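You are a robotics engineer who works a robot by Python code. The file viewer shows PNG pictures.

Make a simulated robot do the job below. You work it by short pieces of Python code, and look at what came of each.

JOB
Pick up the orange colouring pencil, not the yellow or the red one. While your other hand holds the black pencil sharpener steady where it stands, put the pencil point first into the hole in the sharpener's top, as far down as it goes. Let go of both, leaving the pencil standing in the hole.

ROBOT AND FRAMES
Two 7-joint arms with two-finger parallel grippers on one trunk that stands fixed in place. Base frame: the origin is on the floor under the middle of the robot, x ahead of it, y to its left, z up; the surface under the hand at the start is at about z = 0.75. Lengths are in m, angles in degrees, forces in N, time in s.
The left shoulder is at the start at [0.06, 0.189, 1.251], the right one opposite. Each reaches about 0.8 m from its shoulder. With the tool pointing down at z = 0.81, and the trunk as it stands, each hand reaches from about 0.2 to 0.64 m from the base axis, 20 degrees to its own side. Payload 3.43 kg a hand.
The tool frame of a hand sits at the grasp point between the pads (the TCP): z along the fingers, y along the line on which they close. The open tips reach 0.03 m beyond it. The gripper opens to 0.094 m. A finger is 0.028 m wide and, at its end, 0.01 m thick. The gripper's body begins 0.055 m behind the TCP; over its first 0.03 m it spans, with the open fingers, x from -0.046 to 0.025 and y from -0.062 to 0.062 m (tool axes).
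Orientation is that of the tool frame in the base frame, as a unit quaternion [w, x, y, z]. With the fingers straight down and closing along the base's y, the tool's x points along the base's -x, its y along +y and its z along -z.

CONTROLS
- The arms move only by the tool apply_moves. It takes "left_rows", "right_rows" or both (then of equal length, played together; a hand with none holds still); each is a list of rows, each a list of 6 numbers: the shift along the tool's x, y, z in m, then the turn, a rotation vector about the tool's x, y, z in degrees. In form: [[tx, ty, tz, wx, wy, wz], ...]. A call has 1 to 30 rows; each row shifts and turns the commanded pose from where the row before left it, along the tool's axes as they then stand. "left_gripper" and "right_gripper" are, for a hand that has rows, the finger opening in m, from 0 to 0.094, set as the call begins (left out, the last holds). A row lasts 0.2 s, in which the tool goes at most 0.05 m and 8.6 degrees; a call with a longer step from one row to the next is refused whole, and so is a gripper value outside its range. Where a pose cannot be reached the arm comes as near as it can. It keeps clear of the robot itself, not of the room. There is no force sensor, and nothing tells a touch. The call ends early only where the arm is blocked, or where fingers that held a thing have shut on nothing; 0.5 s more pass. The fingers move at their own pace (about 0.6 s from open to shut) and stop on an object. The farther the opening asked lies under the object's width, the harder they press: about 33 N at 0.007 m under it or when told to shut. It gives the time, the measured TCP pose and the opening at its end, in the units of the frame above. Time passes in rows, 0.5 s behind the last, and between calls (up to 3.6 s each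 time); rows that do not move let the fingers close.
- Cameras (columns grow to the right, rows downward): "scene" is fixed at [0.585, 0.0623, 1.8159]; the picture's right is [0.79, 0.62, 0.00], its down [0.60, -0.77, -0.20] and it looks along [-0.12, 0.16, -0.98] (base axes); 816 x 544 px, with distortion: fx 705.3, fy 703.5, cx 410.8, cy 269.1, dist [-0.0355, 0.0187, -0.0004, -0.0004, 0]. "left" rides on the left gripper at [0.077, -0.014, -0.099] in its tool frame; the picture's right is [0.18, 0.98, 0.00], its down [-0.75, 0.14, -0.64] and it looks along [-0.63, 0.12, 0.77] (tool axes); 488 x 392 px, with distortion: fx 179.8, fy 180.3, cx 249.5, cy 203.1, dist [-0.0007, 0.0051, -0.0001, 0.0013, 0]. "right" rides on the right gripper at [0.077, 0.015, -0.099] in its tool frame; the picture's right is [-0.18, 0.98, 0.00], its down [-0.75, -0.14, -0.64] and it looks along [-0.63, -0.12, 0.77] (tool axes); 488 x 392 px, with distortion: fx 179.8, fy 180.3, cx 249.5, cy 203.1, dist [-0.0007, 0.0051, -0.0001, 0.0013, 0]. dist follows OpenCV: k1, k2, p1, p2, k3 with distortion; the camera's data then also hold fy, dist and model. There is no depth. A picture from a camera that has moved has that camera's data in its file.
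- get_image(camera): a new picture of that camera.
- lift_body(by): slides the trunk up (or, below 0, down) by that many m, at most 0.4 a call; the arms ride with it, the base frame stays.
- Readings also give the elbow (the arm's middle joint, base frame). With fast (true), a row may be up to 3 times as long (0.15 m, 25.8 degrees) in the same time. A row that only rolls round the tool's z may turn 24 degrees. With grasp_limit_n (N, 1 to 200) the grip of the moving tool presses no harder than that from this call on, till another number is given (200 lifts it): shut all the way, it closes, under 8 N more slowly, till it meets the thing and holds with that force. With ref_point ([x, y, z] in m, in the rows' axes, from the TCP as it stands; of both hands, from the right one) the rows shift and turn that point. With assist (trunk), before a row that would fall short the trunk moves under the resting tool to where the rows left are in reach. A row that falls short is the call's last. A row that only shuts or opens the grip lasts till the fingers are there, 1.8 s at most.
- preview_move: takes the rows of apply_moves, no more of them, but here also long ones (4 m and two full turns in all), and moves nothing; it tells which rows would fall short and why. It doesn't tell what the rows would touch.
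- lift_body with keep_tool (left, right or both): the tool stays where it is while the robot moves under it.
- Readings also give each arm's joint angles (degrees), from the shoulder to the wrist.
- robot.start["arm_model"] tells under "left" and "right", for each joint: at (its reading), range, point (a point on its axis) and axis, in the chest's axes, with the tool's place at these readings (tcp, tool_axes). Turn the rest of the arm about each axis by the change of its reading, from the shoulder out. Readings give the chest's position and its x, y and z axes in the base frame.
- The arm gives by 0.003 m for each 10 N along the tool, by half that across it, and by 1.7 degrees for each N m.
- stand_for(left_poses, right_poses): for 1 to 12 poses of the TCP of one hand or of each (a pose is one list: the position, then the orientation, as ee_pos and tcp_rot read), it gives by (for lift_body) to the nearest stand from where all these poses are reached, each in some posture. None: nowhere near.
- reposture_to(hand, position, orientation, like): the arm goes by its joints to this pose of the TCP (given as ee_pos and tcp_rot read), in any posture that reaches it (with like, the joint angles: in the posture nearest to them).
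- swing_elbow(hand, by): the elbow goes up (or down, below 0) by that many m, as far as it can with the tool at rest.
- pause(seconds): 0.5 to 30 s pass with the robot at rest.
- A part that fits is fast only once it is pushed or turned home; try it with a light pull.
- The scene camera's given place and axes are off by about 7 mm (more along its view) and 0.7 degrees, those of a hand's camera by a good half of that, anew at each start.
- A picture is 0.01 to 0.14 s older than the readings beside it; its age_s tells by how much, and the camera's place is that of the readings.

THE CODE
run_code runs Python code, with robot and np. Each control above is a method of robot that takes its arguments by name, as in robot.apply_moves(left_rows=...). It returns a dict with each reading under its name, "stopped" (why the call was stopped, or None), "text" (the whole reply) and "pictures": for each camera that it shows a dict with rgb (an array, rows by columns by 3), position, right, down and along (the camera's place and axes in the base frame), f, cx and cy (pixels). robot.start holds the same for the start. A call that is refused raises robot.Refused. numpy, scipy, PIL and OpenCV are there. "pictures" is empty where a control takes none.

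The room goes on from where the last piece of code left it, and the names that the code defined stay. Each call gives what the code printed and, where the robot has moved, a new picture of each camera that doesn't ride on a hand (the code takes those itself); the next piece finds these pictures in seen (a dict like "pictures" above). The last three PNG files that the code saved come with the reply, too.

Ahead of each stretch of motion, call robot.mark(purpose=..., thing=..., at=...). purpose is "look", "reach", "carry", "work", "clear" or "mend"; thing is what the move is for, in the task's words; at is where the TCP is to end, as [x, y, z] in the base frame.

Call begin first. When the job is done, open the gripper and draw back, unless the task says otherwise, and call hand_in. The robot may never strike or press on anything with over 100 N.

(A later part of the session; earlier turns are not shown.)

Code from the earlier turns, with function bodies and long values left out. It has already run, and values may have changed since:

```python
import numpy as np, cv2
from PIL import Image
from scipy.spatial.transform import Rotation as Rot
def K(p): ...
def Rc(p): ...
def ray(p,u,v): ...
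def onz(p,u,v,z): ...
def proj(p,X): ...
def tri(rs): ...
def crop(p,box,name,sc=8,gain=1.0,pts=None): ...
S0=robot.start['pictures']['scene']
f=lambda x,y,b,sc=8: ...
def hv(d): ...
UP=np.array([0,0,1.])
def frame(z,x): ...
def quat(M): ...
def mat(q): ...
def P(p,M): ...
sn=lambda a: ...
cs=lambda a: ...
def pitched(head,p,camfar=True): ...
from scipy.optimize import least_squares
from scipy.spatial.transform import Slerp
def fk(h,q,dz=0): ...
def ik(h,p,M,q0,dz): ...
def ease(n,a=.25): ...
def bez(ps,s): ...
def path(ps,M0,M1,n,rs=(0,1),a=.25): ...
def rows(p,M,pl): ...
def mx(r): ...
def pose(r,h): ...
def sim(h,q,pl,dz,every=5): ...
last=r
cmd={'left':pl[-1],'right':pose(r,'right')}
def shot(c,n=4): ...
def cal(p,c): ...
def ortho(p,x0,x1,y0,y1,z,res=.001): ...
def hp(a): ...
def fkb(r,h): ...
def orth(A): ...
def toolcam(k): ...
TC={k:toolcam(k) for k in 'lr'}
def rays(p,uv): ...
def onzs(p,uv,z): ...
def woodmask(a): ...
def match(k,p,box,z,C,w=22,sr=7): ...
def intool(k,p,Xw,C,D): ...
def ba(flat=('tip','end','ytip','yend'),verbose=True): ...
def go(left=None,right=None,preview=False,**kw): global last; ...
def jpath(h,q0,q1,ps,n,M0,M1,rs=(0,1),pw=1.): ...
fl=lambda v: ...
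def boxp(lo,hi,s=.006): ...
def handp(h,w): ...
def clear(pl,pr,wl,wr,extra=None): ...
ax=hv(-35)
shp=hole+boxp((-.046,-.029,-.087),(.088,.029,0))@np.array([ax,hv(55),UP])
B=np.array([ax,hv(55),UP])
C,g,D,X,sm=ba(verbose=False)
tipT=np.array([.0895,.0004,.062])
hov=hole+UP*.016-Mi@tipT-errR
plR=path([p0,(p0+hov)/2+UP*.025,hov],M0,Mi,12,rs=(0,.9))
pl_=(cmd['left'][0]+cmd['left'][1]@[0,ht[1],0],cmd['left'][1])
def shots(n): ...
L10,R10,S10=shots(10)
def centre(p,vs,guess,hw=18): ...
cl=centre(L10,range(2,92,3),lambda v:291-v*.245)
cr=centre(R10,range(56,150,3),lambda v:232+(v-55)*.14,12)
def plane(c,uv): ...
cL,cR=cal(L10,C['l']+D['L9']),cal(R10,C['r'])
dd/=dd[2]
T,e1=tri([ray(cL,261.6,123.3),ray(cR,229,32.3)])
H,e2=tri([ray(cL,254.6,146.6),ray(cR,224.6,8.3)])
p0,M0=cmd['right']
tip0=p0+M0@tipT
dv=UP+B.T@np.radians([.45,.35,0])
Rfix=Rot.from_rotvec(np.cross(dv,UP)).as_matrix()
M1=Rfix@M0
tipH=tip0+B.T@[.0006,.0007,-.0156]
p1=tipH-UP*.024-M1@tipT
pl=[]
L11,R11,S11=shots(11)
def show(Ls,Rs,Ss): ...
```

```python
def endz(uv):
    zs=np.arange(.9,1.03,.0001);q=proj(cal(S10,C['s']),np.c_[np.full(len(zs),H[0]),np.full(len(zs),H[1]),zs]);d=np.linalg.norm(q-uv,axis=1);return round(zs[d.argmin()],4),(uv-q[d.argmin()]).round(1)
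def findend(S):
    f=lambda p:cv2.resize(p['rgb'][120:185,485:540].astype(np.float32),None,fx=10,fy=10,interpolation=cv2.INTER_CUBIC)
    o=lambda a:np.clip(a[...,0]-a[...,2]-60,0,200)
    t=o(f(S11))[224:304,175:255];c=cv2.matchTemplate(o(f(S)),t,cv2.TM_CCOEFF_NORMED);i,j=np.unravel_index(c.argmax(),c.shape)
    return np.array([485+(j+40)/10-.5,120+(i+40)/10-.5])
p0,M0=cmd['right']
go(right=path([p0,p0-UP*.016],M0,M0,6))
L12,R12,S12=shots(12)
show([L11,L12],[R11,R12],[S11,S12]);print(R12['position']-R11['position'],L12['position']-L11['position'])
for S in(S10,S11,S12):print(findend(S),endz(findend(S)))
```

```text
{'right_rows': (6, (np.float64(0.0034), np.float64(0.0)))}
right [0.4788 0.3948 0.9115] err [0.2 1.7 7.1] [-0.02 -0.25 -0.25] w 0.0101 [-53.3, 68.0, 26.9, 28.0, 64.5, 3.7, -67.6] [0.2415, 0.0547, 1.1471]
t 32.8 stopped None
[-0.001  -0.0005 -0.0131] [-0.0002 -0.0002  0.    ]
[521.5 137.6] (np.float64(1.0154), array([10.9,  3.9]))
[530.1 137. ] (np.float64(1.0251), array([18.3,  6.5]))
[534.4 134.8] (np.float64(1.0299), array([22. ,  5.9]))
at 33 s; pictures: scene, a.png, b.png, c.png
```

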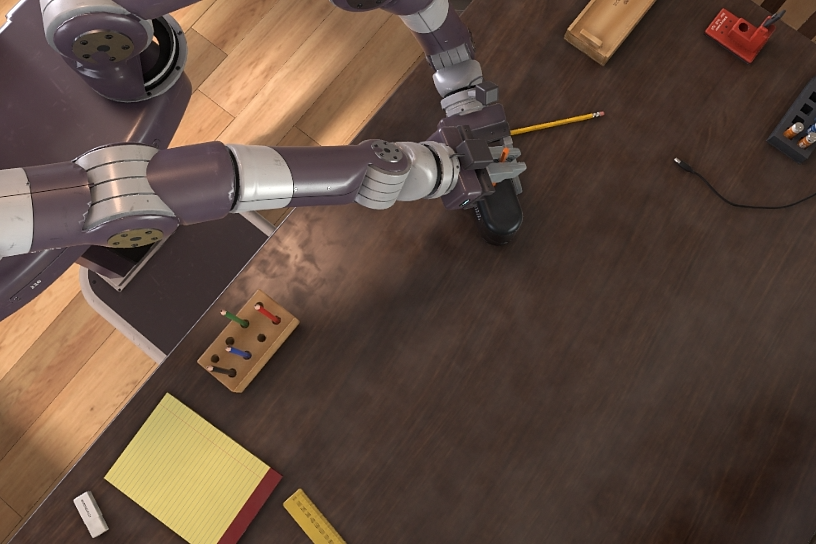

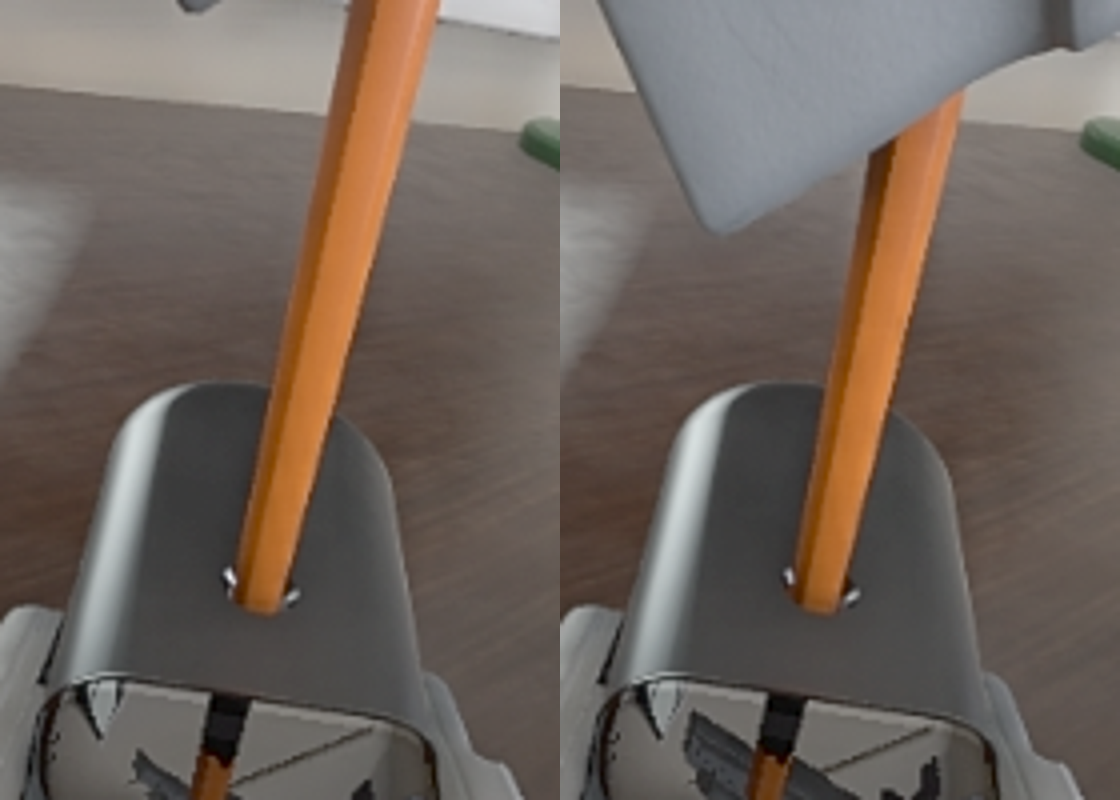

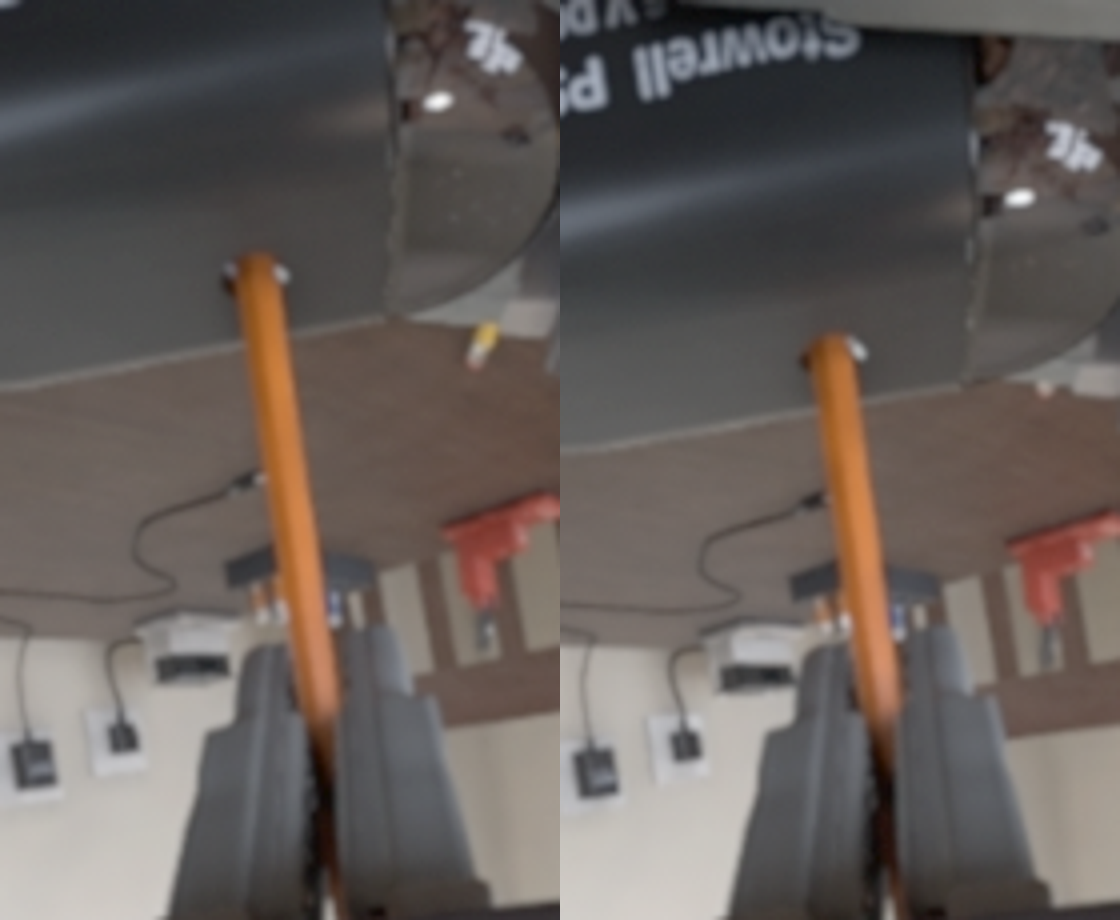

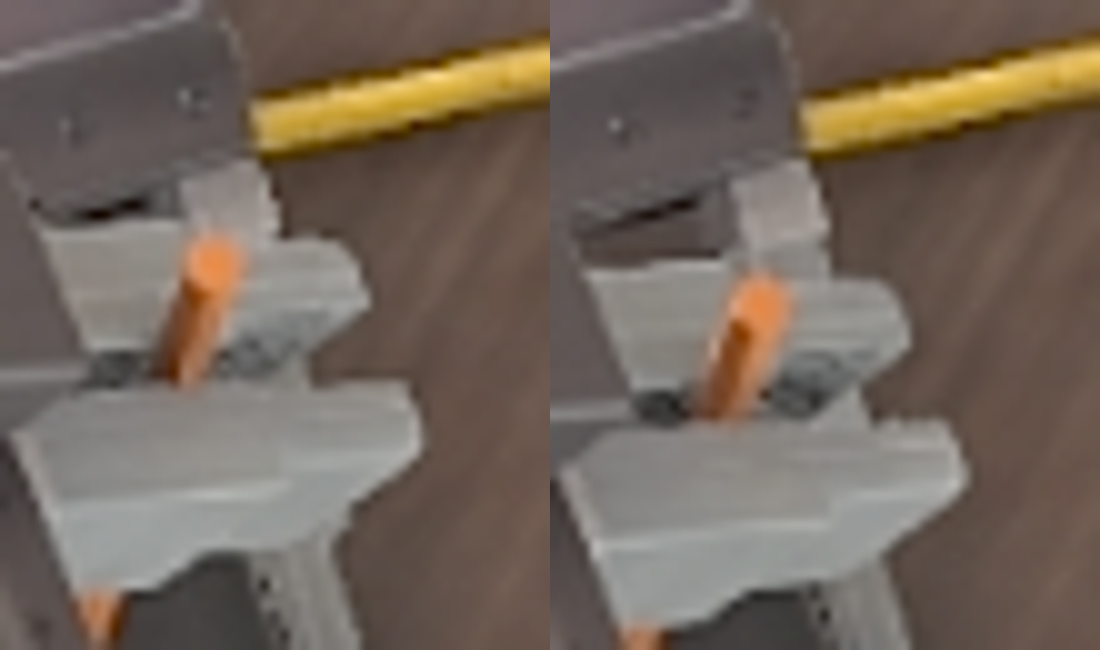

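```python
def findend(S):
    f=lambda p:cv2.resize(p['rgb'][120:185,485:540].astype(np.float32),None,fx=10,fy=10,interpolation=cv2.INTER_CUBIC)
    o=lambda a:np.clip((a[...,0]-a[...,1]-35)/40,0,1)
    t=o(f(S11))[214:294,175:255];c=cv2.matchTemplate(o(f(S)),t,cv2.TM_SQDIFF);i,j=np.unravel_index(c.argmin(),c.shape)
    return np.array([485+(j+40)/10-.5,120+(i+50)/10-.5])
for S in(S10,S11,S12):print(findend(S),endz(findend(S)))
tc=cal(TC['r'],C['r']);aa=np.arange(-.03,.08,.0001);dT=-tipT/np.linalg.norm(tipT);q=proj(tc,tipT+aa[:,None]*dT)
def glint(p,b):
    a=p['rgb'][b[1]:b[3],b[0]:b[2],2].astype(float);w=np.clip(a-(a.max()+np.median(a))/2,0,None);v,u=np.mgrid[b[1]:b[3],b[0]:b[2]];return (u*w).sum()/w.sum(),(v*w).sum()/w.sum()
for p,b in((R10,(229,2,238,16)),(R11,(236,60,247,76)),(R12,(240,79,251,95))):
    u,v=glint(p,b);print(u,v,aa[np.abs(q[:,1]-v).argmin()])
for uv in((238.5,3),(229.5,58.3)):
    o,d=ray(cL,*uv);y=cmd['right'][1][:,1];print(o+d*((H+y*.008-o)@y)/(d@y))
print(fkb(last,'right')[0],cmd['right'][0])
```

```text
[509.8 134.2] (np.float64(1.0133), array([-0.6, -0.2]))
[506.  145.9] (np.float64(0.9763), array([-0.3, -0.1]))
[505.6 150. ] (np.float64(0.9636), array([0.6, 0.2]))
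231.82558139534885 8.391472868217054 -0.014400000000000093
239.94610778443115 68.05988023952096 0.022499999999999687
244.132 87.176 0.03489999999999961
[0.4813 0.4116 0.8926]
[0.4822 0.4129 0.8784]
[0.4795 0.3953 0.9111] [0.4786 0.3931 0.9044]
at 33 s; pictures: none, as the robot has not moved
```

```python
p0,M0=cmd['right']
go(right=path([p0,p0-UP*.005-hv(55)*.0004],M0,M0,3))
L13,R13,S13=shots(13)
show([L12,L13],[R12,R13],[S12,S13]);print(R13['position']-R12['position'],L13['position']-L12['position'])
for S in(S12,S13):print(findend(S),endz(findend(S)))
u,v=glint(R13,(240,79,253,100));print(u,v,aa[np.abs(q[:,1]-v).argmin()],fkb(last,'right')[0])
```

```text
{'right_rows': (3, (np.float64(0.0021), np.float64(0.0)))}
right [0.4806 0.3955 0.9057] err [2.3 2.8 6.3] [-0.02 -0.25 -0.25] w 0.0102 [-53.2, 68.6, 27.4, 26.8, 64.6, 3.8, -67.6] [0.2399, 0.0529, 1.1407]
t 34.2 stopped None
[ 0.0002  0.0002 -0.004 ] [ 0.     -0.0001  0.    ]
[505.6 150. ] (np.float64(0.9636), array([0.6, 0.2]))
[505.9 150.5] (np.float64(0.9624), array([1.1, 0.4]))
245.885593220339 93.36016949152543 0.03899999999999959 [0.48   0.3946 0.9073]
at 34 s; pictures: scene, a.png, b.png, c.png
```

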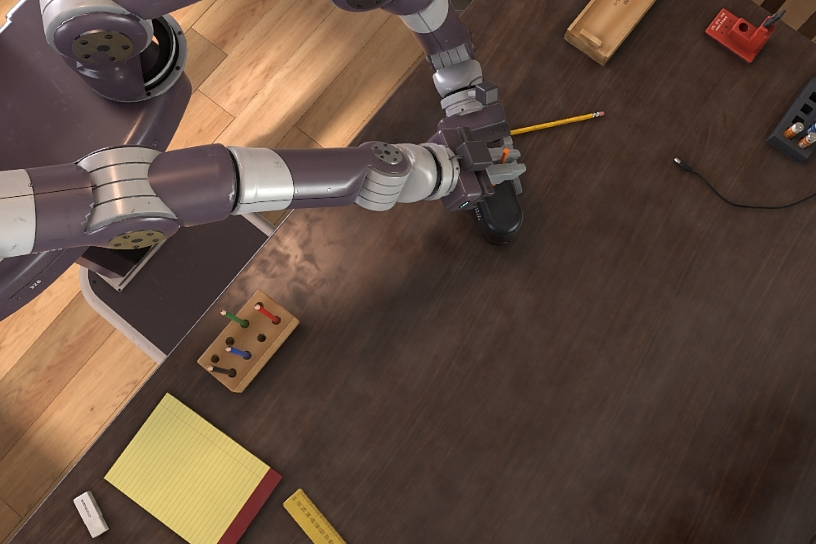

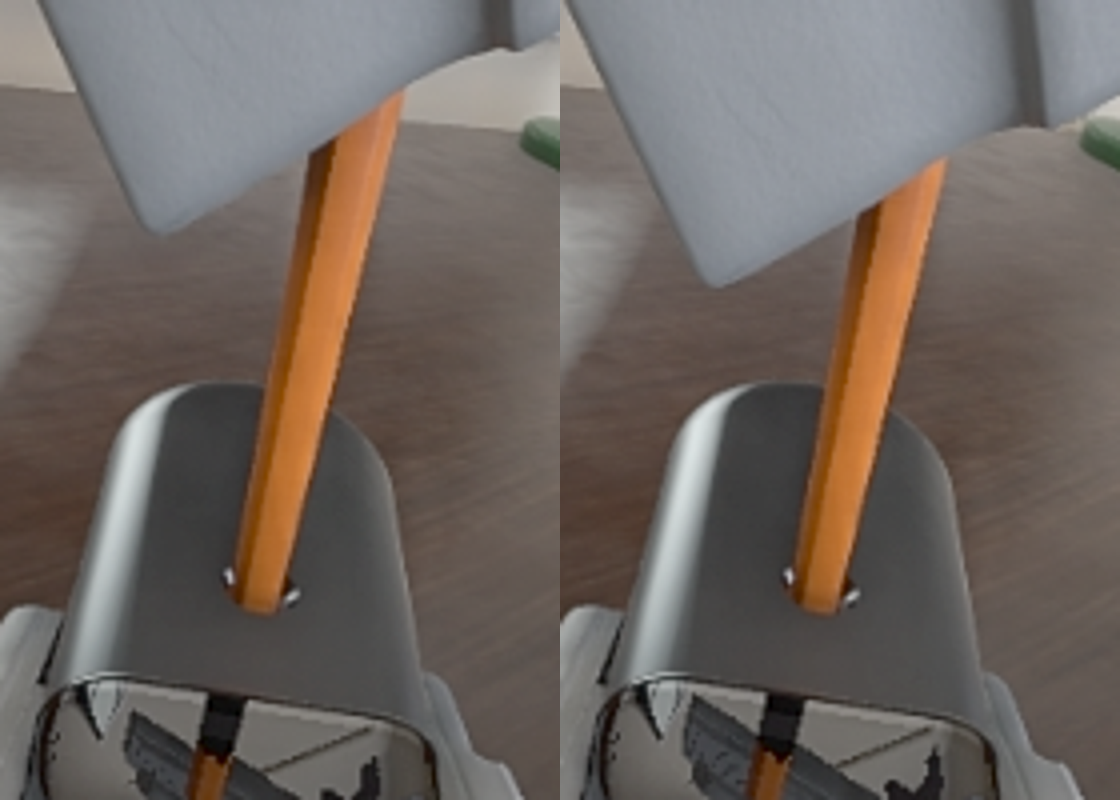

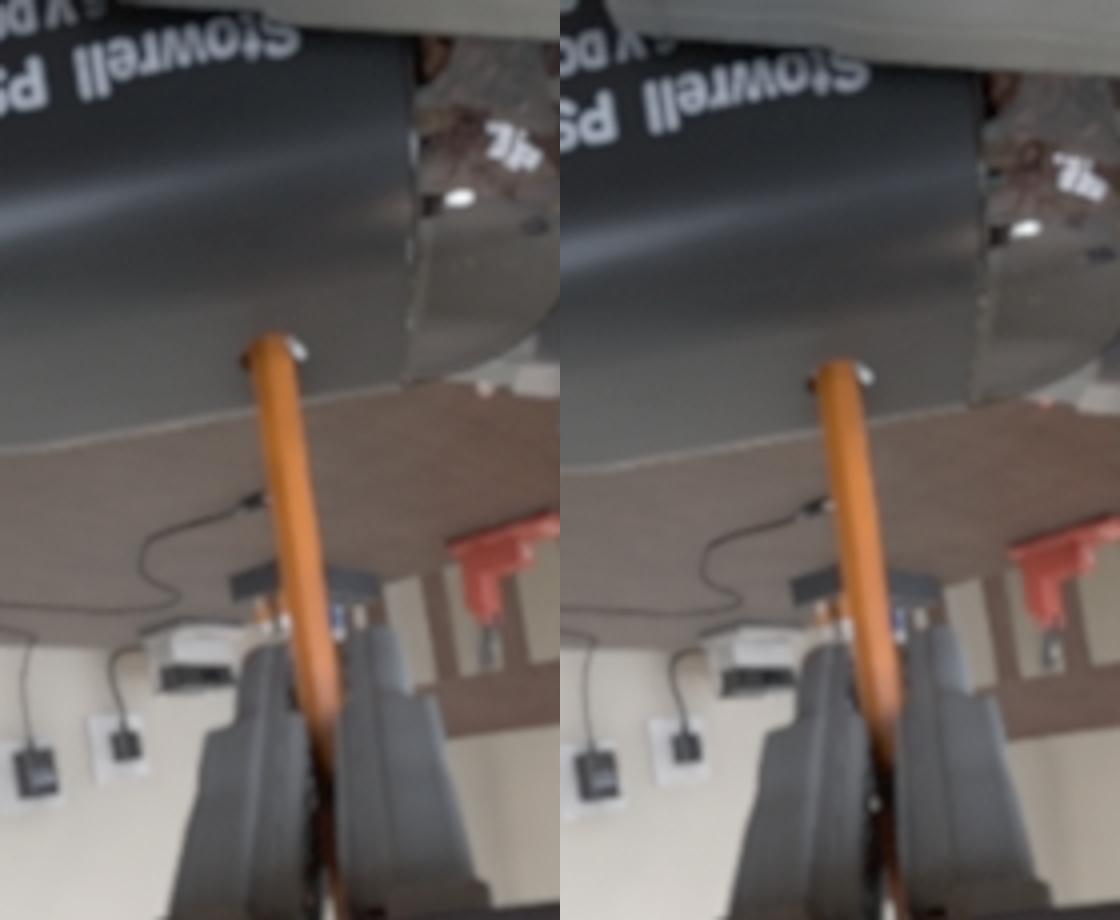

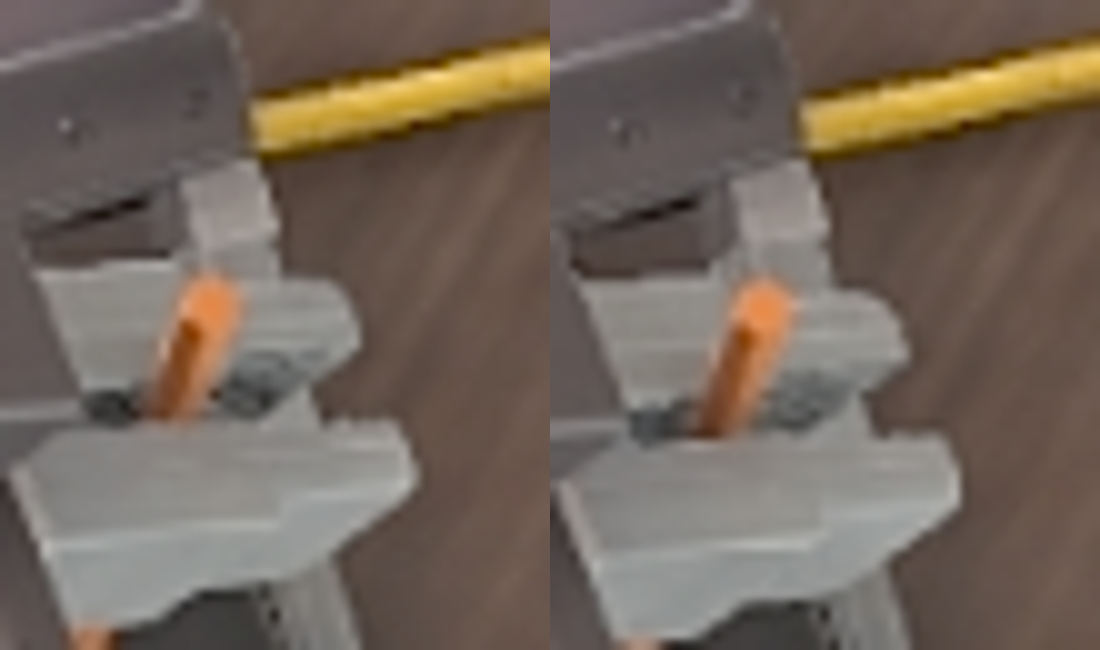

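```python
def edges(p,vs,guess,hw):
    a=p['rgb'].astype(float);o=(a[...,0]-a[...,2])/(a[...,0]+a[...,2]+1);out=[]
    for v in vs:
        u0=int(guess(v));s=np.clip((o[v,u0-hw:u0+hw]-.3)/.15,0,1);out.append((u0-hw+(s*np.arange(2*hw)).sum()/s.sum(),v))
    return np.array(out)
for Lp,Rp,v0,v1,w0 in((L10,R10,2,90,56),(L11,R11,2,138,76),(L12,R12,42,138,96),(L13,R13,58,138,100)):
    a=edges(Lp,range(v0,v1,2),lambda v:290-v*.245,18);b=edges(Rp,list(range(w0,126,2))+list(range(164,174,2)),lambda v:232+(v-55)*.14,12)
    dd=np.cross(plane(cL,a),plane(cal(Rp,C['r']),b));dd/=dd[2];print(Lp['name'],'tilt',np.degrees(B@dd)[:2])
crop(L13,(235,125,275,165),'a.png',20,1.6)
crop(R13,(220,75,260,115),'b.png',20,1.6)
```

```text
[ -0.2428 291.9775] 0.154558912005855
[  0.1452 224.3948] 0.1908833345868492
L10 tilt [-0.0123  0.4997]
[ -0.2357 288.7745] 0.206942393595047
[  0.1524 223.3148] 0.17154563231592357
L11 tilt [-0.6519  0.3532]
[ -0.2199 285.9137] 0.21544388629040004
[  0.1445 224.69  ] 0.2344860444125623
L12 tilt [-0.4623  0.9162]
[ -0.2214 285.8758] 0.15676904413117843
[  0.1423 225.3455] 0.24181437055616395
L13 tilt [-0.4316  0.7737]
at 34 s; pictures: a.png, b.png
```

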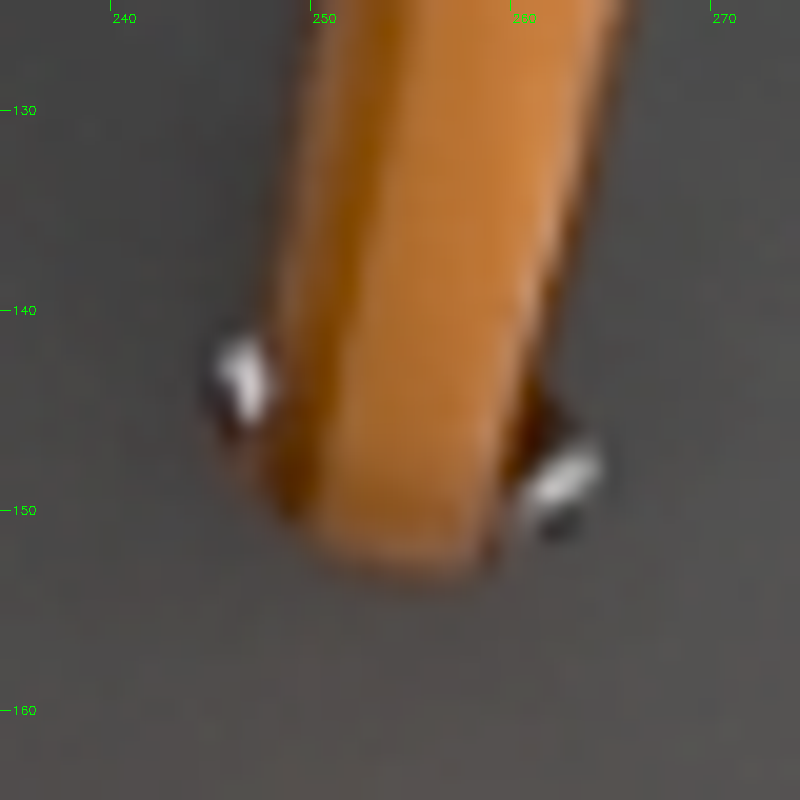

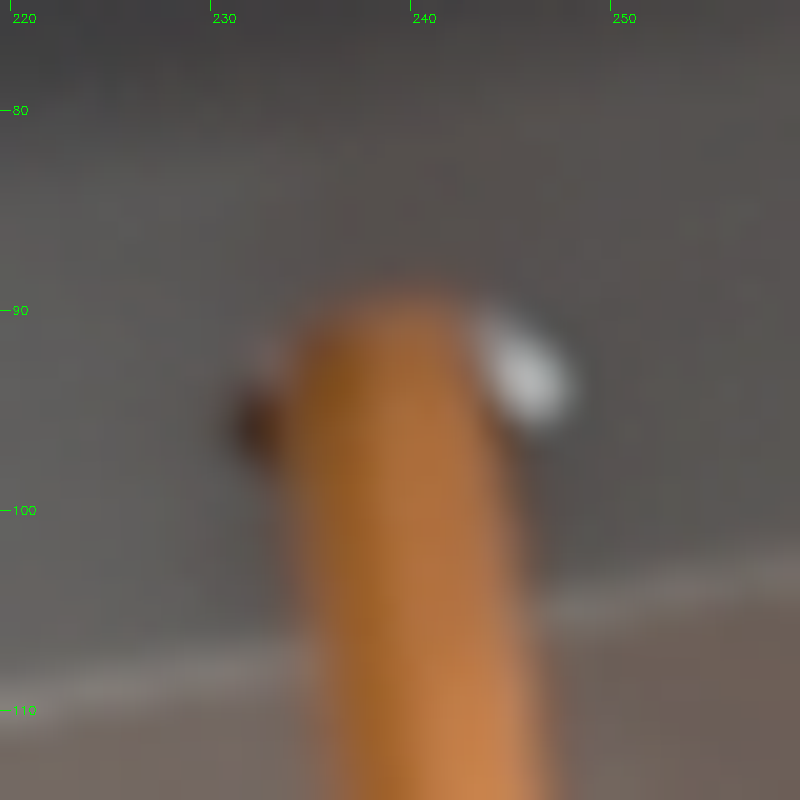

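```python
p0,M0=cmd['right'];pa=p0+UP*.003;p1=pa-M0[:,2]*.16+UP*.025
pl=[(pa,M0)]*3+path([pa,pa-M0[:,2]*.09,p1],M0,M0,8)
pv=robot.preview_move(right_rows=rows(p0,M0,pl))['text'];print(pv,clear([cmd['left']]*11,pl,.065,.04));assert 'every row' in pv
robot.mark(purpose='clear',thing='orange colouring pencil',at=fl(p1))
go(right=pl,right_gripper=.04)
L14,R14,S14=shots(14)
crop(L14,(100,0,400,250),'a.png',3,1.5)
crop(R14,(100,0,400,250),'b.png',4,1.5,proj(cal(R14,C['r']),[H,H+UP*(.1588-.035)]))
crop(S14,(465,120,540,220),'c.png',8,1.5);print(findend(S14),endz(findend(S14)))
```

```text
every row is in reach [0.025, 0.025, 0.025, 0.025, 0.01, 0.013, 0.035, 0.062, 0.091, 0.112, 0.119]
{'right_rows': (11, (np.float64(0.0296), np.float64(0.0)))}
right [0.4091 0.2838 1.021 ] err [1.1 2.3 2.6] [-0.02 -0.25 -0.25] w 0.0401 [-52.0, 4.1, 87.3, 31.1, 65.7, 4.8, -69.4] [0.1654, -0.055, 1.2524]
t 36.8 stopped None
[505.8 147. ] (np.float64(0.9728), array([-0.1, -0.1]))
at 37 s; pictures: scene, a.png, b.png, c.png
```

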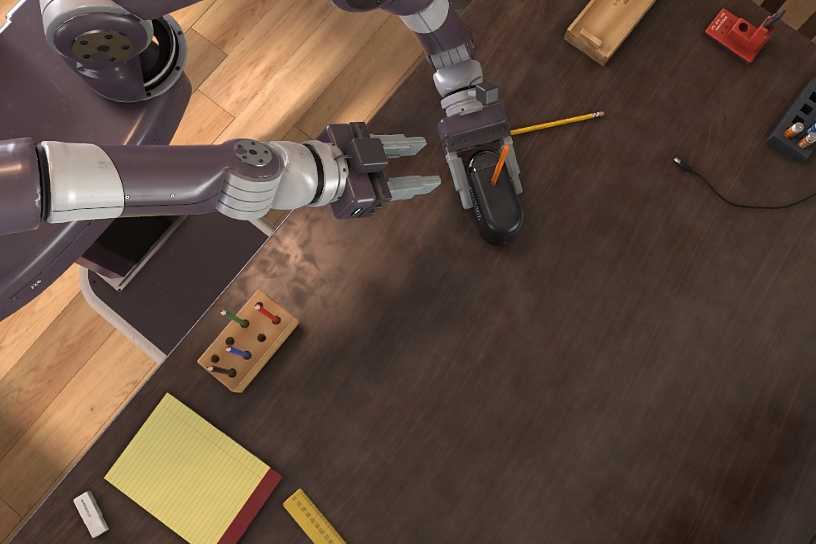

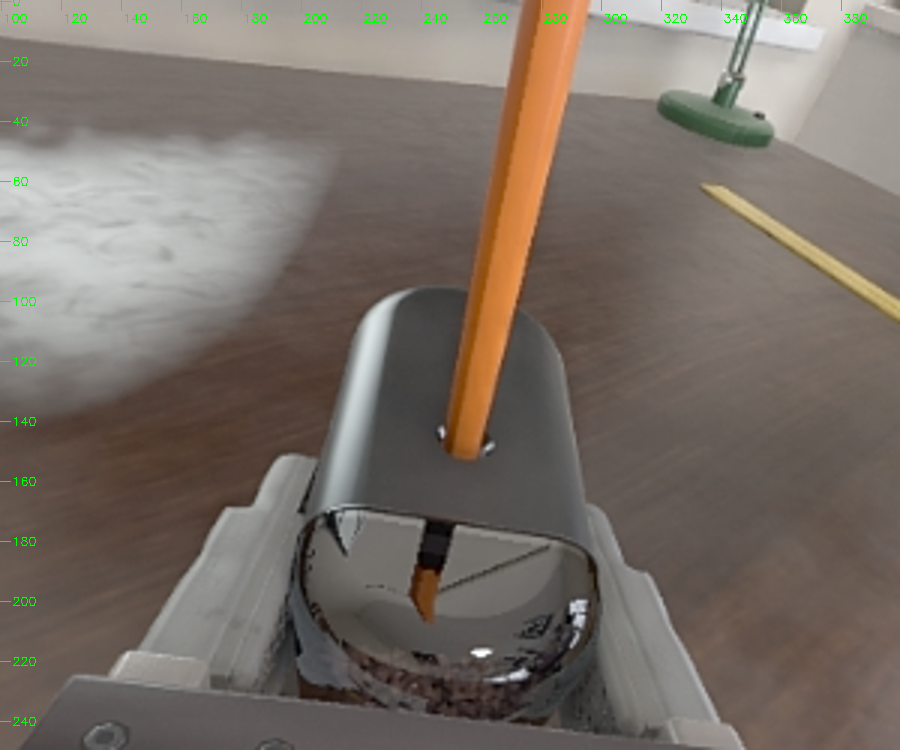

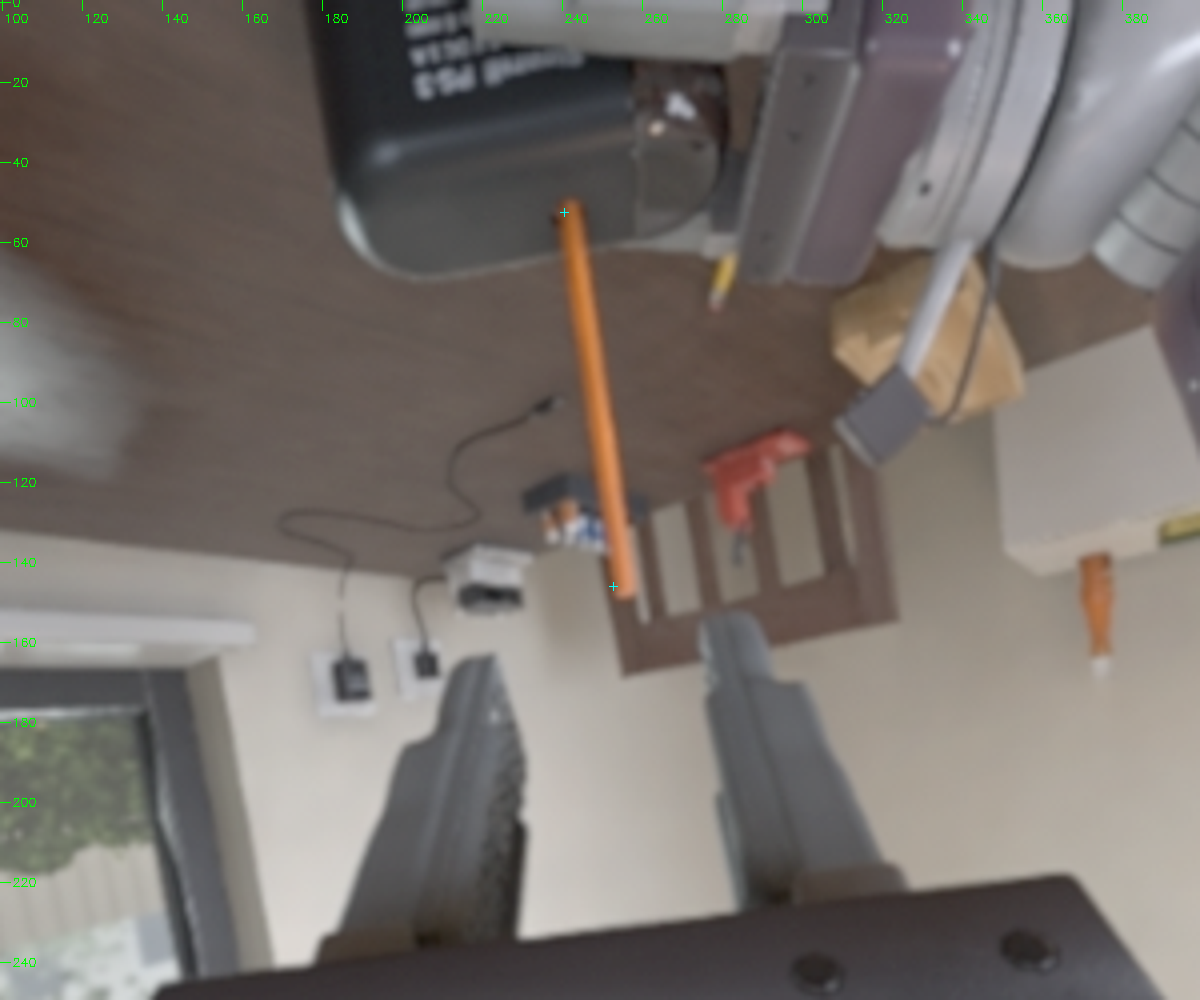

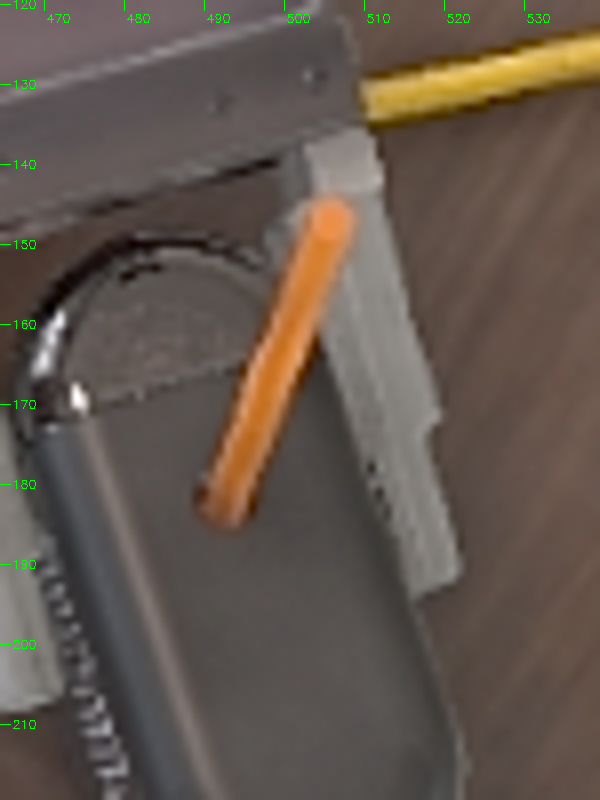

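```python
crop(R14,(232,40,272,160),'a.png',9,1.5,[(255.7,148.4),(242,52.2)])
c14=cal(R14,C['r']);cs_=cal(S14,C['s'])
E,e1=tri([ray(c14,255.7,148.4),ray(cs_,505.7,147.2)]);H2,e2=tri([ray(c14,242,52.2),ray(cs_,492.7,181.7)])
print(E,e1,H2,e2,B@(E-H2)*1000,'depth',.1588-np.linalg.norm(E-H2))
a=edges(L14,range(2,138,2),lambda v:286-v*.225,18);b=edges(R14,list(range(58,116,2))+[140,142,144],lambda v:242+(v-52)*.142,8)
dd=np.cross(plane(cL,a),plane(c14,b));dd/=dd[2];print('tilt',np.degrees(B@dd)[:2])
for nm,S,tl in(('11',S11,(-.65,.35)),('12',S12,(-.46,.92)),('13',S13,(-.43,.77)),('14',S14,np.degrees(B@dd)[:2])):
    dv=UP+B.T@np.radians([*tl,0]);E_,e_=tri([ray(cs_,*findend(S)),(H2,dv/np.linalg.norm(dv))]);print(nm,.1588-np.linalg.norm(E_-H2),e_)
```

```text
[0.4781 0.3966 0.963 ] [np.float64(0.00015870941202096809), np.float64(0.000158709412020905)] [0.478  0.3935 0.8359] [np.float64(0.00027229509884627197), np.float64(0.0002722950988463008)] [ -1.7158   2.6034 127.1074] depth 0.031654338457692305
[ -0.2142 285.2748] 0.18705182218963073
[  0.1389 234.9597] 0.2616179427859023
tilt [-0.5179  1.2464]
11 0.024914987123383275 [np.float64(0.0006049488658920661), np.float64(0.0006049488658922084)]
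12 0.038223695610518735 [np.float64(0.0006182393105453404), np.float64(0.0006182393105454249)]
13 0.038827158791414074 [np.float64(0.0010131342512559682), np.float64(0.001013134251255929)]
14 0.03052667167198775 [np.float64(0.00018248983469277983), np.float64(0.0001824898346929191)]
at 37 s; pictures: a.png
```

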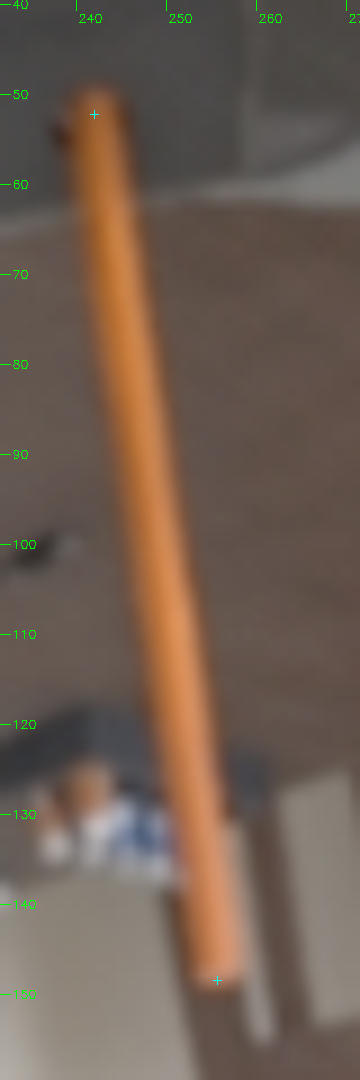

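```python
from scipy.ndimage import map_coordinates, gaussian_filter1d
def prof(p,v0,v1,line,hw=16):
    vs=np.arange(v0,v1);ds=np.arange(-hw,hw,.05);U=np.polyval(line,vs)[:,None]+ds;V=vs[:,None]+0*ds
    a=p['rgb'].astype(float);r=map_coordinates(a[...,0]-a[...,2],[V,U],order=3).mean(0);gr=np.gradient(gaussian_filter1d(r,10))
    return ds[gr.argmax()],ds[gr.argmin()]
for p in(L11,L12,L13,L14):
    print(p['name'],[np.round(prof(p,a,b,[-.22,285.8]),2).tolist() for a,b in((60,75),(80,95),(105,120),(125,140))])
for p in(R10,R11,R12,R13):
    print(p['name'],[np.round(prof(p,a,b,[.145,224.5],10),2).tolist() for a,b in((100,112),(112,124),(145,156),(160,172))])
up=lambda p,b,s,g=1.5:np.array(Image.fromarray((255*(p['rgb']/255.)**(1/g)).astype(np.uint8)).crop(b).resize(((b[2]-b[0])*s,(b[3]-b[1])*s),Image.BICUBIC))
Image.fromarray(np.hstack([up(p,(232,50,292,160),8) for p in (L13,L14)])).save('a.png')
Image.fromarray(np.hstack([up(p,(492,138,518,166),16) for p in (S12,S13,S14)])).save('b.png')
J=np.array([proj(cs_,E+b*.001)[0]-proj(cs_,E)[0] for b in B]);print(J)
```

```text
L11 [[-7.4, 10.75], [-7.05, 9.8], [-6.65, 8.55], [-6.35, 7.6]]
L12 [[-4.0, 8.65], [-8.6, 8.05], [-7.7, 7.4], [-6.95, 6.75]]
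L13 [[-4.25, 8.35], [-8.85, 7.8], [-7.8, 7.2], [-7.05, 6.65]]
L14 [[-9.65, 8.65], [-8.75, 8.1], [-7.75, 7.45], [-7.0, 6.8]]
R10 [[-5.4, 4.7], [-5.45, 4.6], [-5.1, 4.6], [-5.25, 4.9]]
R11 [[-5.6, 4.35], [-5.7, 4.35], [-5.45, 4.35], [-5.35, 4.65]]
R12 [[-5.05, 5.05], [-5.1, 4.9], [-5.4, 4.85], [-5.15, 5.05]]
R13 [[-4.5, 5.55], [-4.6, 5.4], [-5.9, 5.15], [-4.9, 5.25]]
[[ 0.2495  0.7159]
 [ 0.7532 -0.213 ]
 [ 0.1043 -0.2948]]
at 37 s; pictures: a.png, b.png
```

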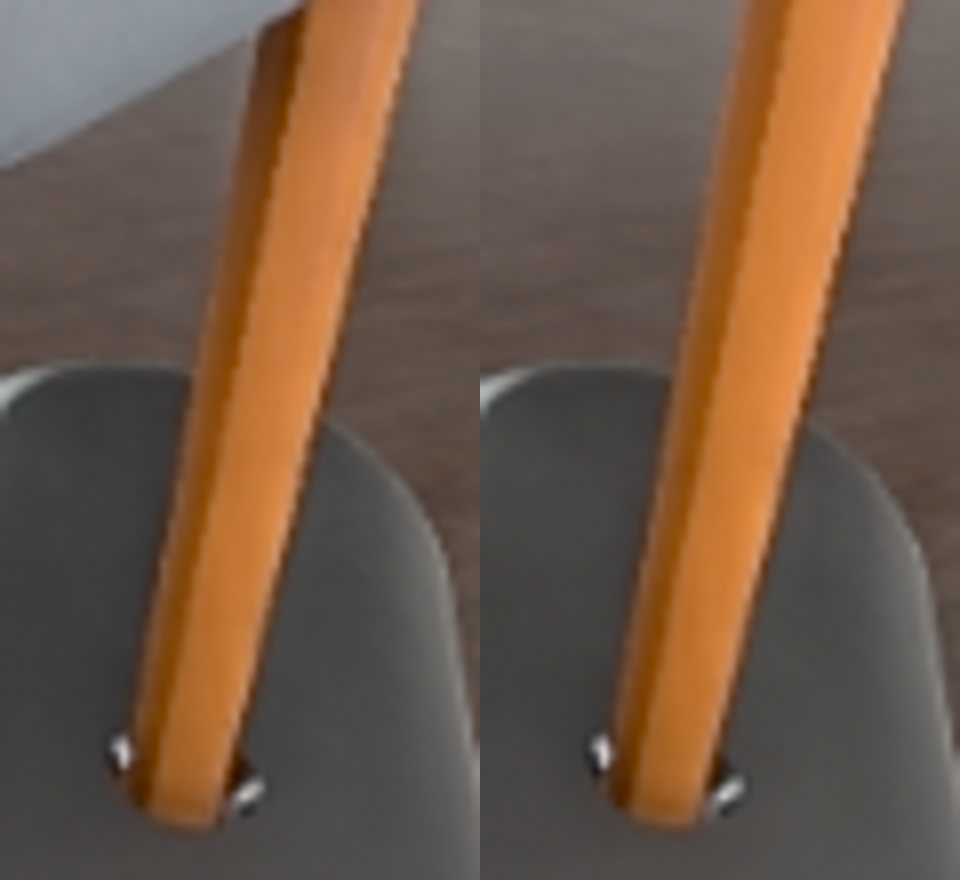

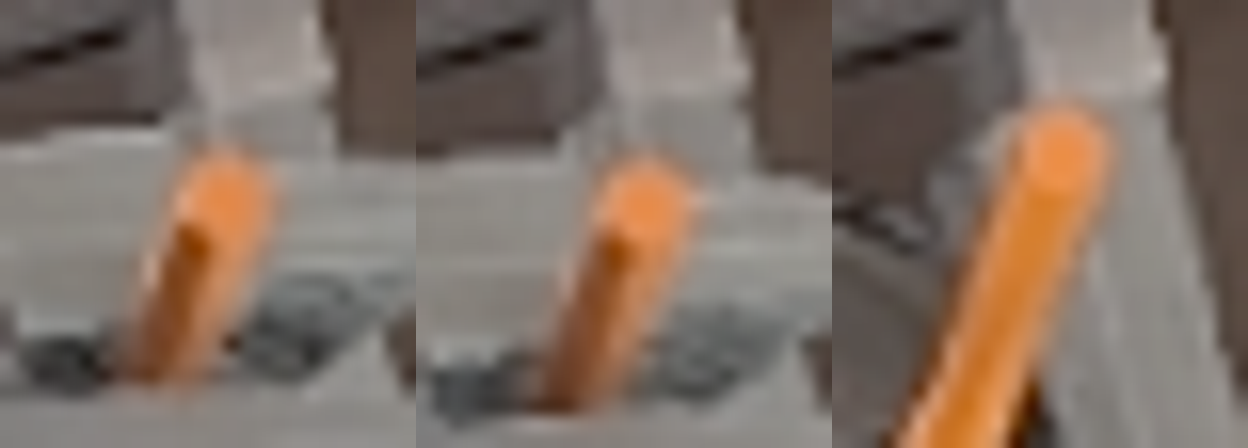

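```python
RS=[R10,R11,R12,R13,R14]
def gray(p): return cv2.resize(cv2.cvtColor((255*(p['rgb']/255.)**(1/1.5)).astype(np.uint8),cv2.COLOR_RGB2GRAY),None,fx=2,fy=2,interpolation=cv2.INTER_CUBIC)
def msk(i):
    m=np.zeros((784,976),np.uint8);m[:420]=255
    cv2.fillPoly(m,[2*np.array([(205,148),(300,148),(330,230),(175,230)])],0)
    cv2.line(m,(2*229,2*25) if i<4 else (484,100),(2*250,2*170) if i<4 else (512,300),0,44);return m
sf=cv2.SIFT_create(contrastThreshold=.012);KP=[sf.detectAndCompute(gray(p),msk(i)) for i,p in enumerate(RS)]
cams=[cal(p,C['r']) for p in RS];par={}
def fd(a):
    while par.setdefault(a,a)!=a:a=par[a]
    return a
uvk=lambda i,k:(np.array(KP[i][0][k].pt)+.25)/2-.5
for i in range(5):
    for j in range(i+1,5):
        for m,n in cv2.BFMatcher().knnMatch(KP[i][1],KP[j][1],k=2):
            if m.distance<.72*n.distance:
                (o1,d1),(o2,d2)=ray(cams[i],*uvk(i,m.queryIdx)),ray(cams[j],*uvk(j,m.trainIdx));nn=np.cross(o2-o1,d1);nn/=np.linalg.norm(nn)
                if abs(nn@d2)<.02: par[fd((i,m.queryIdx))]=fd((j,m.trainIdx))
tr={}
for a in list(par):tr.setdefault(fd(a),[]).append(a)
tr=[sorted(t) for t in tr.values() if len(t)>=3 and len({a[0] for a in t})==len(t)]
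print(len(tr),sum(t[-1][0]==4 for t in tr))
I=np.array([a[0] for t in tr for a in t]);Jx=np.array([k for k,t in enumerate(tr) for a in t]);UV=np.array([uvk(*a) for t in tr for a in t])
Nn=cv2.undistortPoints(UV.reshape(-1,1,2),K(R10),R10['dist'])[:,0]
F=np.array([t[0][0] for t in tr]);n0=np.array([Nn[Jx==k][0] for k in range(len(tr))])
O=np.array([c['position'] for c in cams]);RR=np.array([Rc(c) for c in cams])
def res(x):
    Dp=x[:30].reshape(5,6);pt=x[30:].reshape(-1,3);o=O+Dp[:,:3];R_=Rot.from_rotvec(Dp[:,3:]).as_matrix()@RR
    dirs=np.einsum('kij,kj->ki',RR[F],np.c_[pt[:,:2],np.ones(len(pt))])
    v=dirs[Jx]+(O[F][Jx]-o[I])*pt[Jx,2:3];c=np.einsum('kji,kj->ki',R_[I],v);e_=((c[:,:2]/c[:,2:]-Nn)*180/.25).ravel()
    return np.r_[(Dp/np.r_[[.001]*3,[.0025]*3]).ravel(),np.sign(e_)*np.sqrt(2*np.log1p(e_*e_/2))]
x0=[]
for k,t_ in enumerate(tr):
    Xw,_=tri([ray(cams[a[0]],*uvk(*a)) for a in t_]);z=(Xw-O[F[k]])@RR[F[k]][:,2];x0.append([*n0[k],np.clip(1/z,.2,15)])
s=least_squares(res,np.r_[np.zeros(30),np.ravel(x0)],x_scale='jac',max_nfev=80)
Dp=s.x[:30].reshape(5,6);print((Dp[:,:3]*1000).round(1),np.degrees(Dp[:,3:]).round(2),s.fun[30:].std())
cam2=[]
for c,d_ in zip(cams,Dp):
    c=dict(c);c['position']=c['position']+d_[:3];c['right'],c['down'],c['along']=(Rot.from_rotvec(d_[3:]).as_matrix()@Rc(c)).T;cam2.append(c)
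tcps=[c['position']+Rc(c)@Rc(tc).T@(-tc['position']) for c in cam2]
for t_,z in zip(tcps,(.96,.9204,.9044,.8994,cmd['right'][0][2])):print((B@(t_-H)*1000).round(1),'z err',round((t_[2]-z)*1000,1))
for c in cam2[:4]: print('pencil dir if rigid',np.degrees(B@(Rc(c)@Rc(tc).T@dT))[:2])
```

```text
108 28
[[-0.7 -0.   0.3]
 [-1.1 -0.5 -0.1]
 [ 1.   0.4 -0. ]
 [ 1.2 -0.1 -0.1]
 [-0.4  0.3 -0.1]] [[-0.04 -0.01  0.  ]
 [-0.01  0.05  0.05]
 [-0.06 -0.03  0.01]
 [-0.    0.06  0.03]
 [ 0.11 -0.03 -0.08]] 0.751936619482658
[ -0.8  -2.3 126.8] z err 2.9
[-1.6 -0.1 86.9] z err 2.6
[-0.9  0.9 74. ] z err 5.6
[-0.4  0.8 70. ] z err 6.7
[   4.1 -131.6  184.9] z err 2.6
pencil dir if rigid [-0.0119  0.3165]
pencil dir if rigid [-0.1887 -0.1083]
pencil dir if rigid [-0.5862 -0.115 ]
pencil dir if rigid [-0.5586 -0.1789]
at 37 s; pictures: none, as the robot has not moved
```

```python
p0,M0=cmd['left'];p1=p0-ax*.125+UP*.09
pl=[(p0,M0)]*2+path([p0,p0-M0[:,2]*.085,p1],M0,M0,8)
pv=robot.preview_move(left_rows=rows(p0,M0,pl))['text'];c1=clear(pl,[cmd['right']]*10,.094,.04);c2=clear(pl,[cmd['right']]*10,.094,.04,shp);print(pv,c1,c2);assert 'every row' in pv and min(c1)>.015
robot.mark(purpose='clear',thing='black pencil sharpener',at=fl(p1))
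go(left=pl,left_gripper=.094)
L15,R15,S15=shots(15)
crop(L15,(100,0,400,250),'a.png',4,1.5,proj(cal(L15,C['l']+D['L9']),[H2,E]))
crop(R15,(100,0,400,250),'b.png',3,1.5,[(255.7,148.4),(242,52.2)])
Image.fromarray(np.clip(np.abs(S15['rgb'].astype(int)-S0['rgb'])*4,0,255).astype(np.uint8)).save('c.png');print(findend(S15))
```

```text
every row is in reach [0.111, 0.111, 0.111, 0.111, 0.112, 0.112, 0.116, 0.122, 0.129, 0.13] [0.013, 0.013, 0.017, 0.017, 0.017, 0.019, 0.034, 0.054, 0.07, 0.076]
{'left_rows': (10, (np.float64(0.0265), np.float64(0.0)))}
left [0.3648 0.4726 0.8952] err [-1.6  1.5  1.6] [ 0.26  0.06 -0.27] w 0.0938 [70.3, 52.7, 42.1, 62.2, -109.6, -82.8, -157.9] [0.1541, 0.4536, 1.1831]
t 39.5 stopped None
[505.9 146.4]
at 40 s; pictures: scene, a.png, b.png, c.png
```

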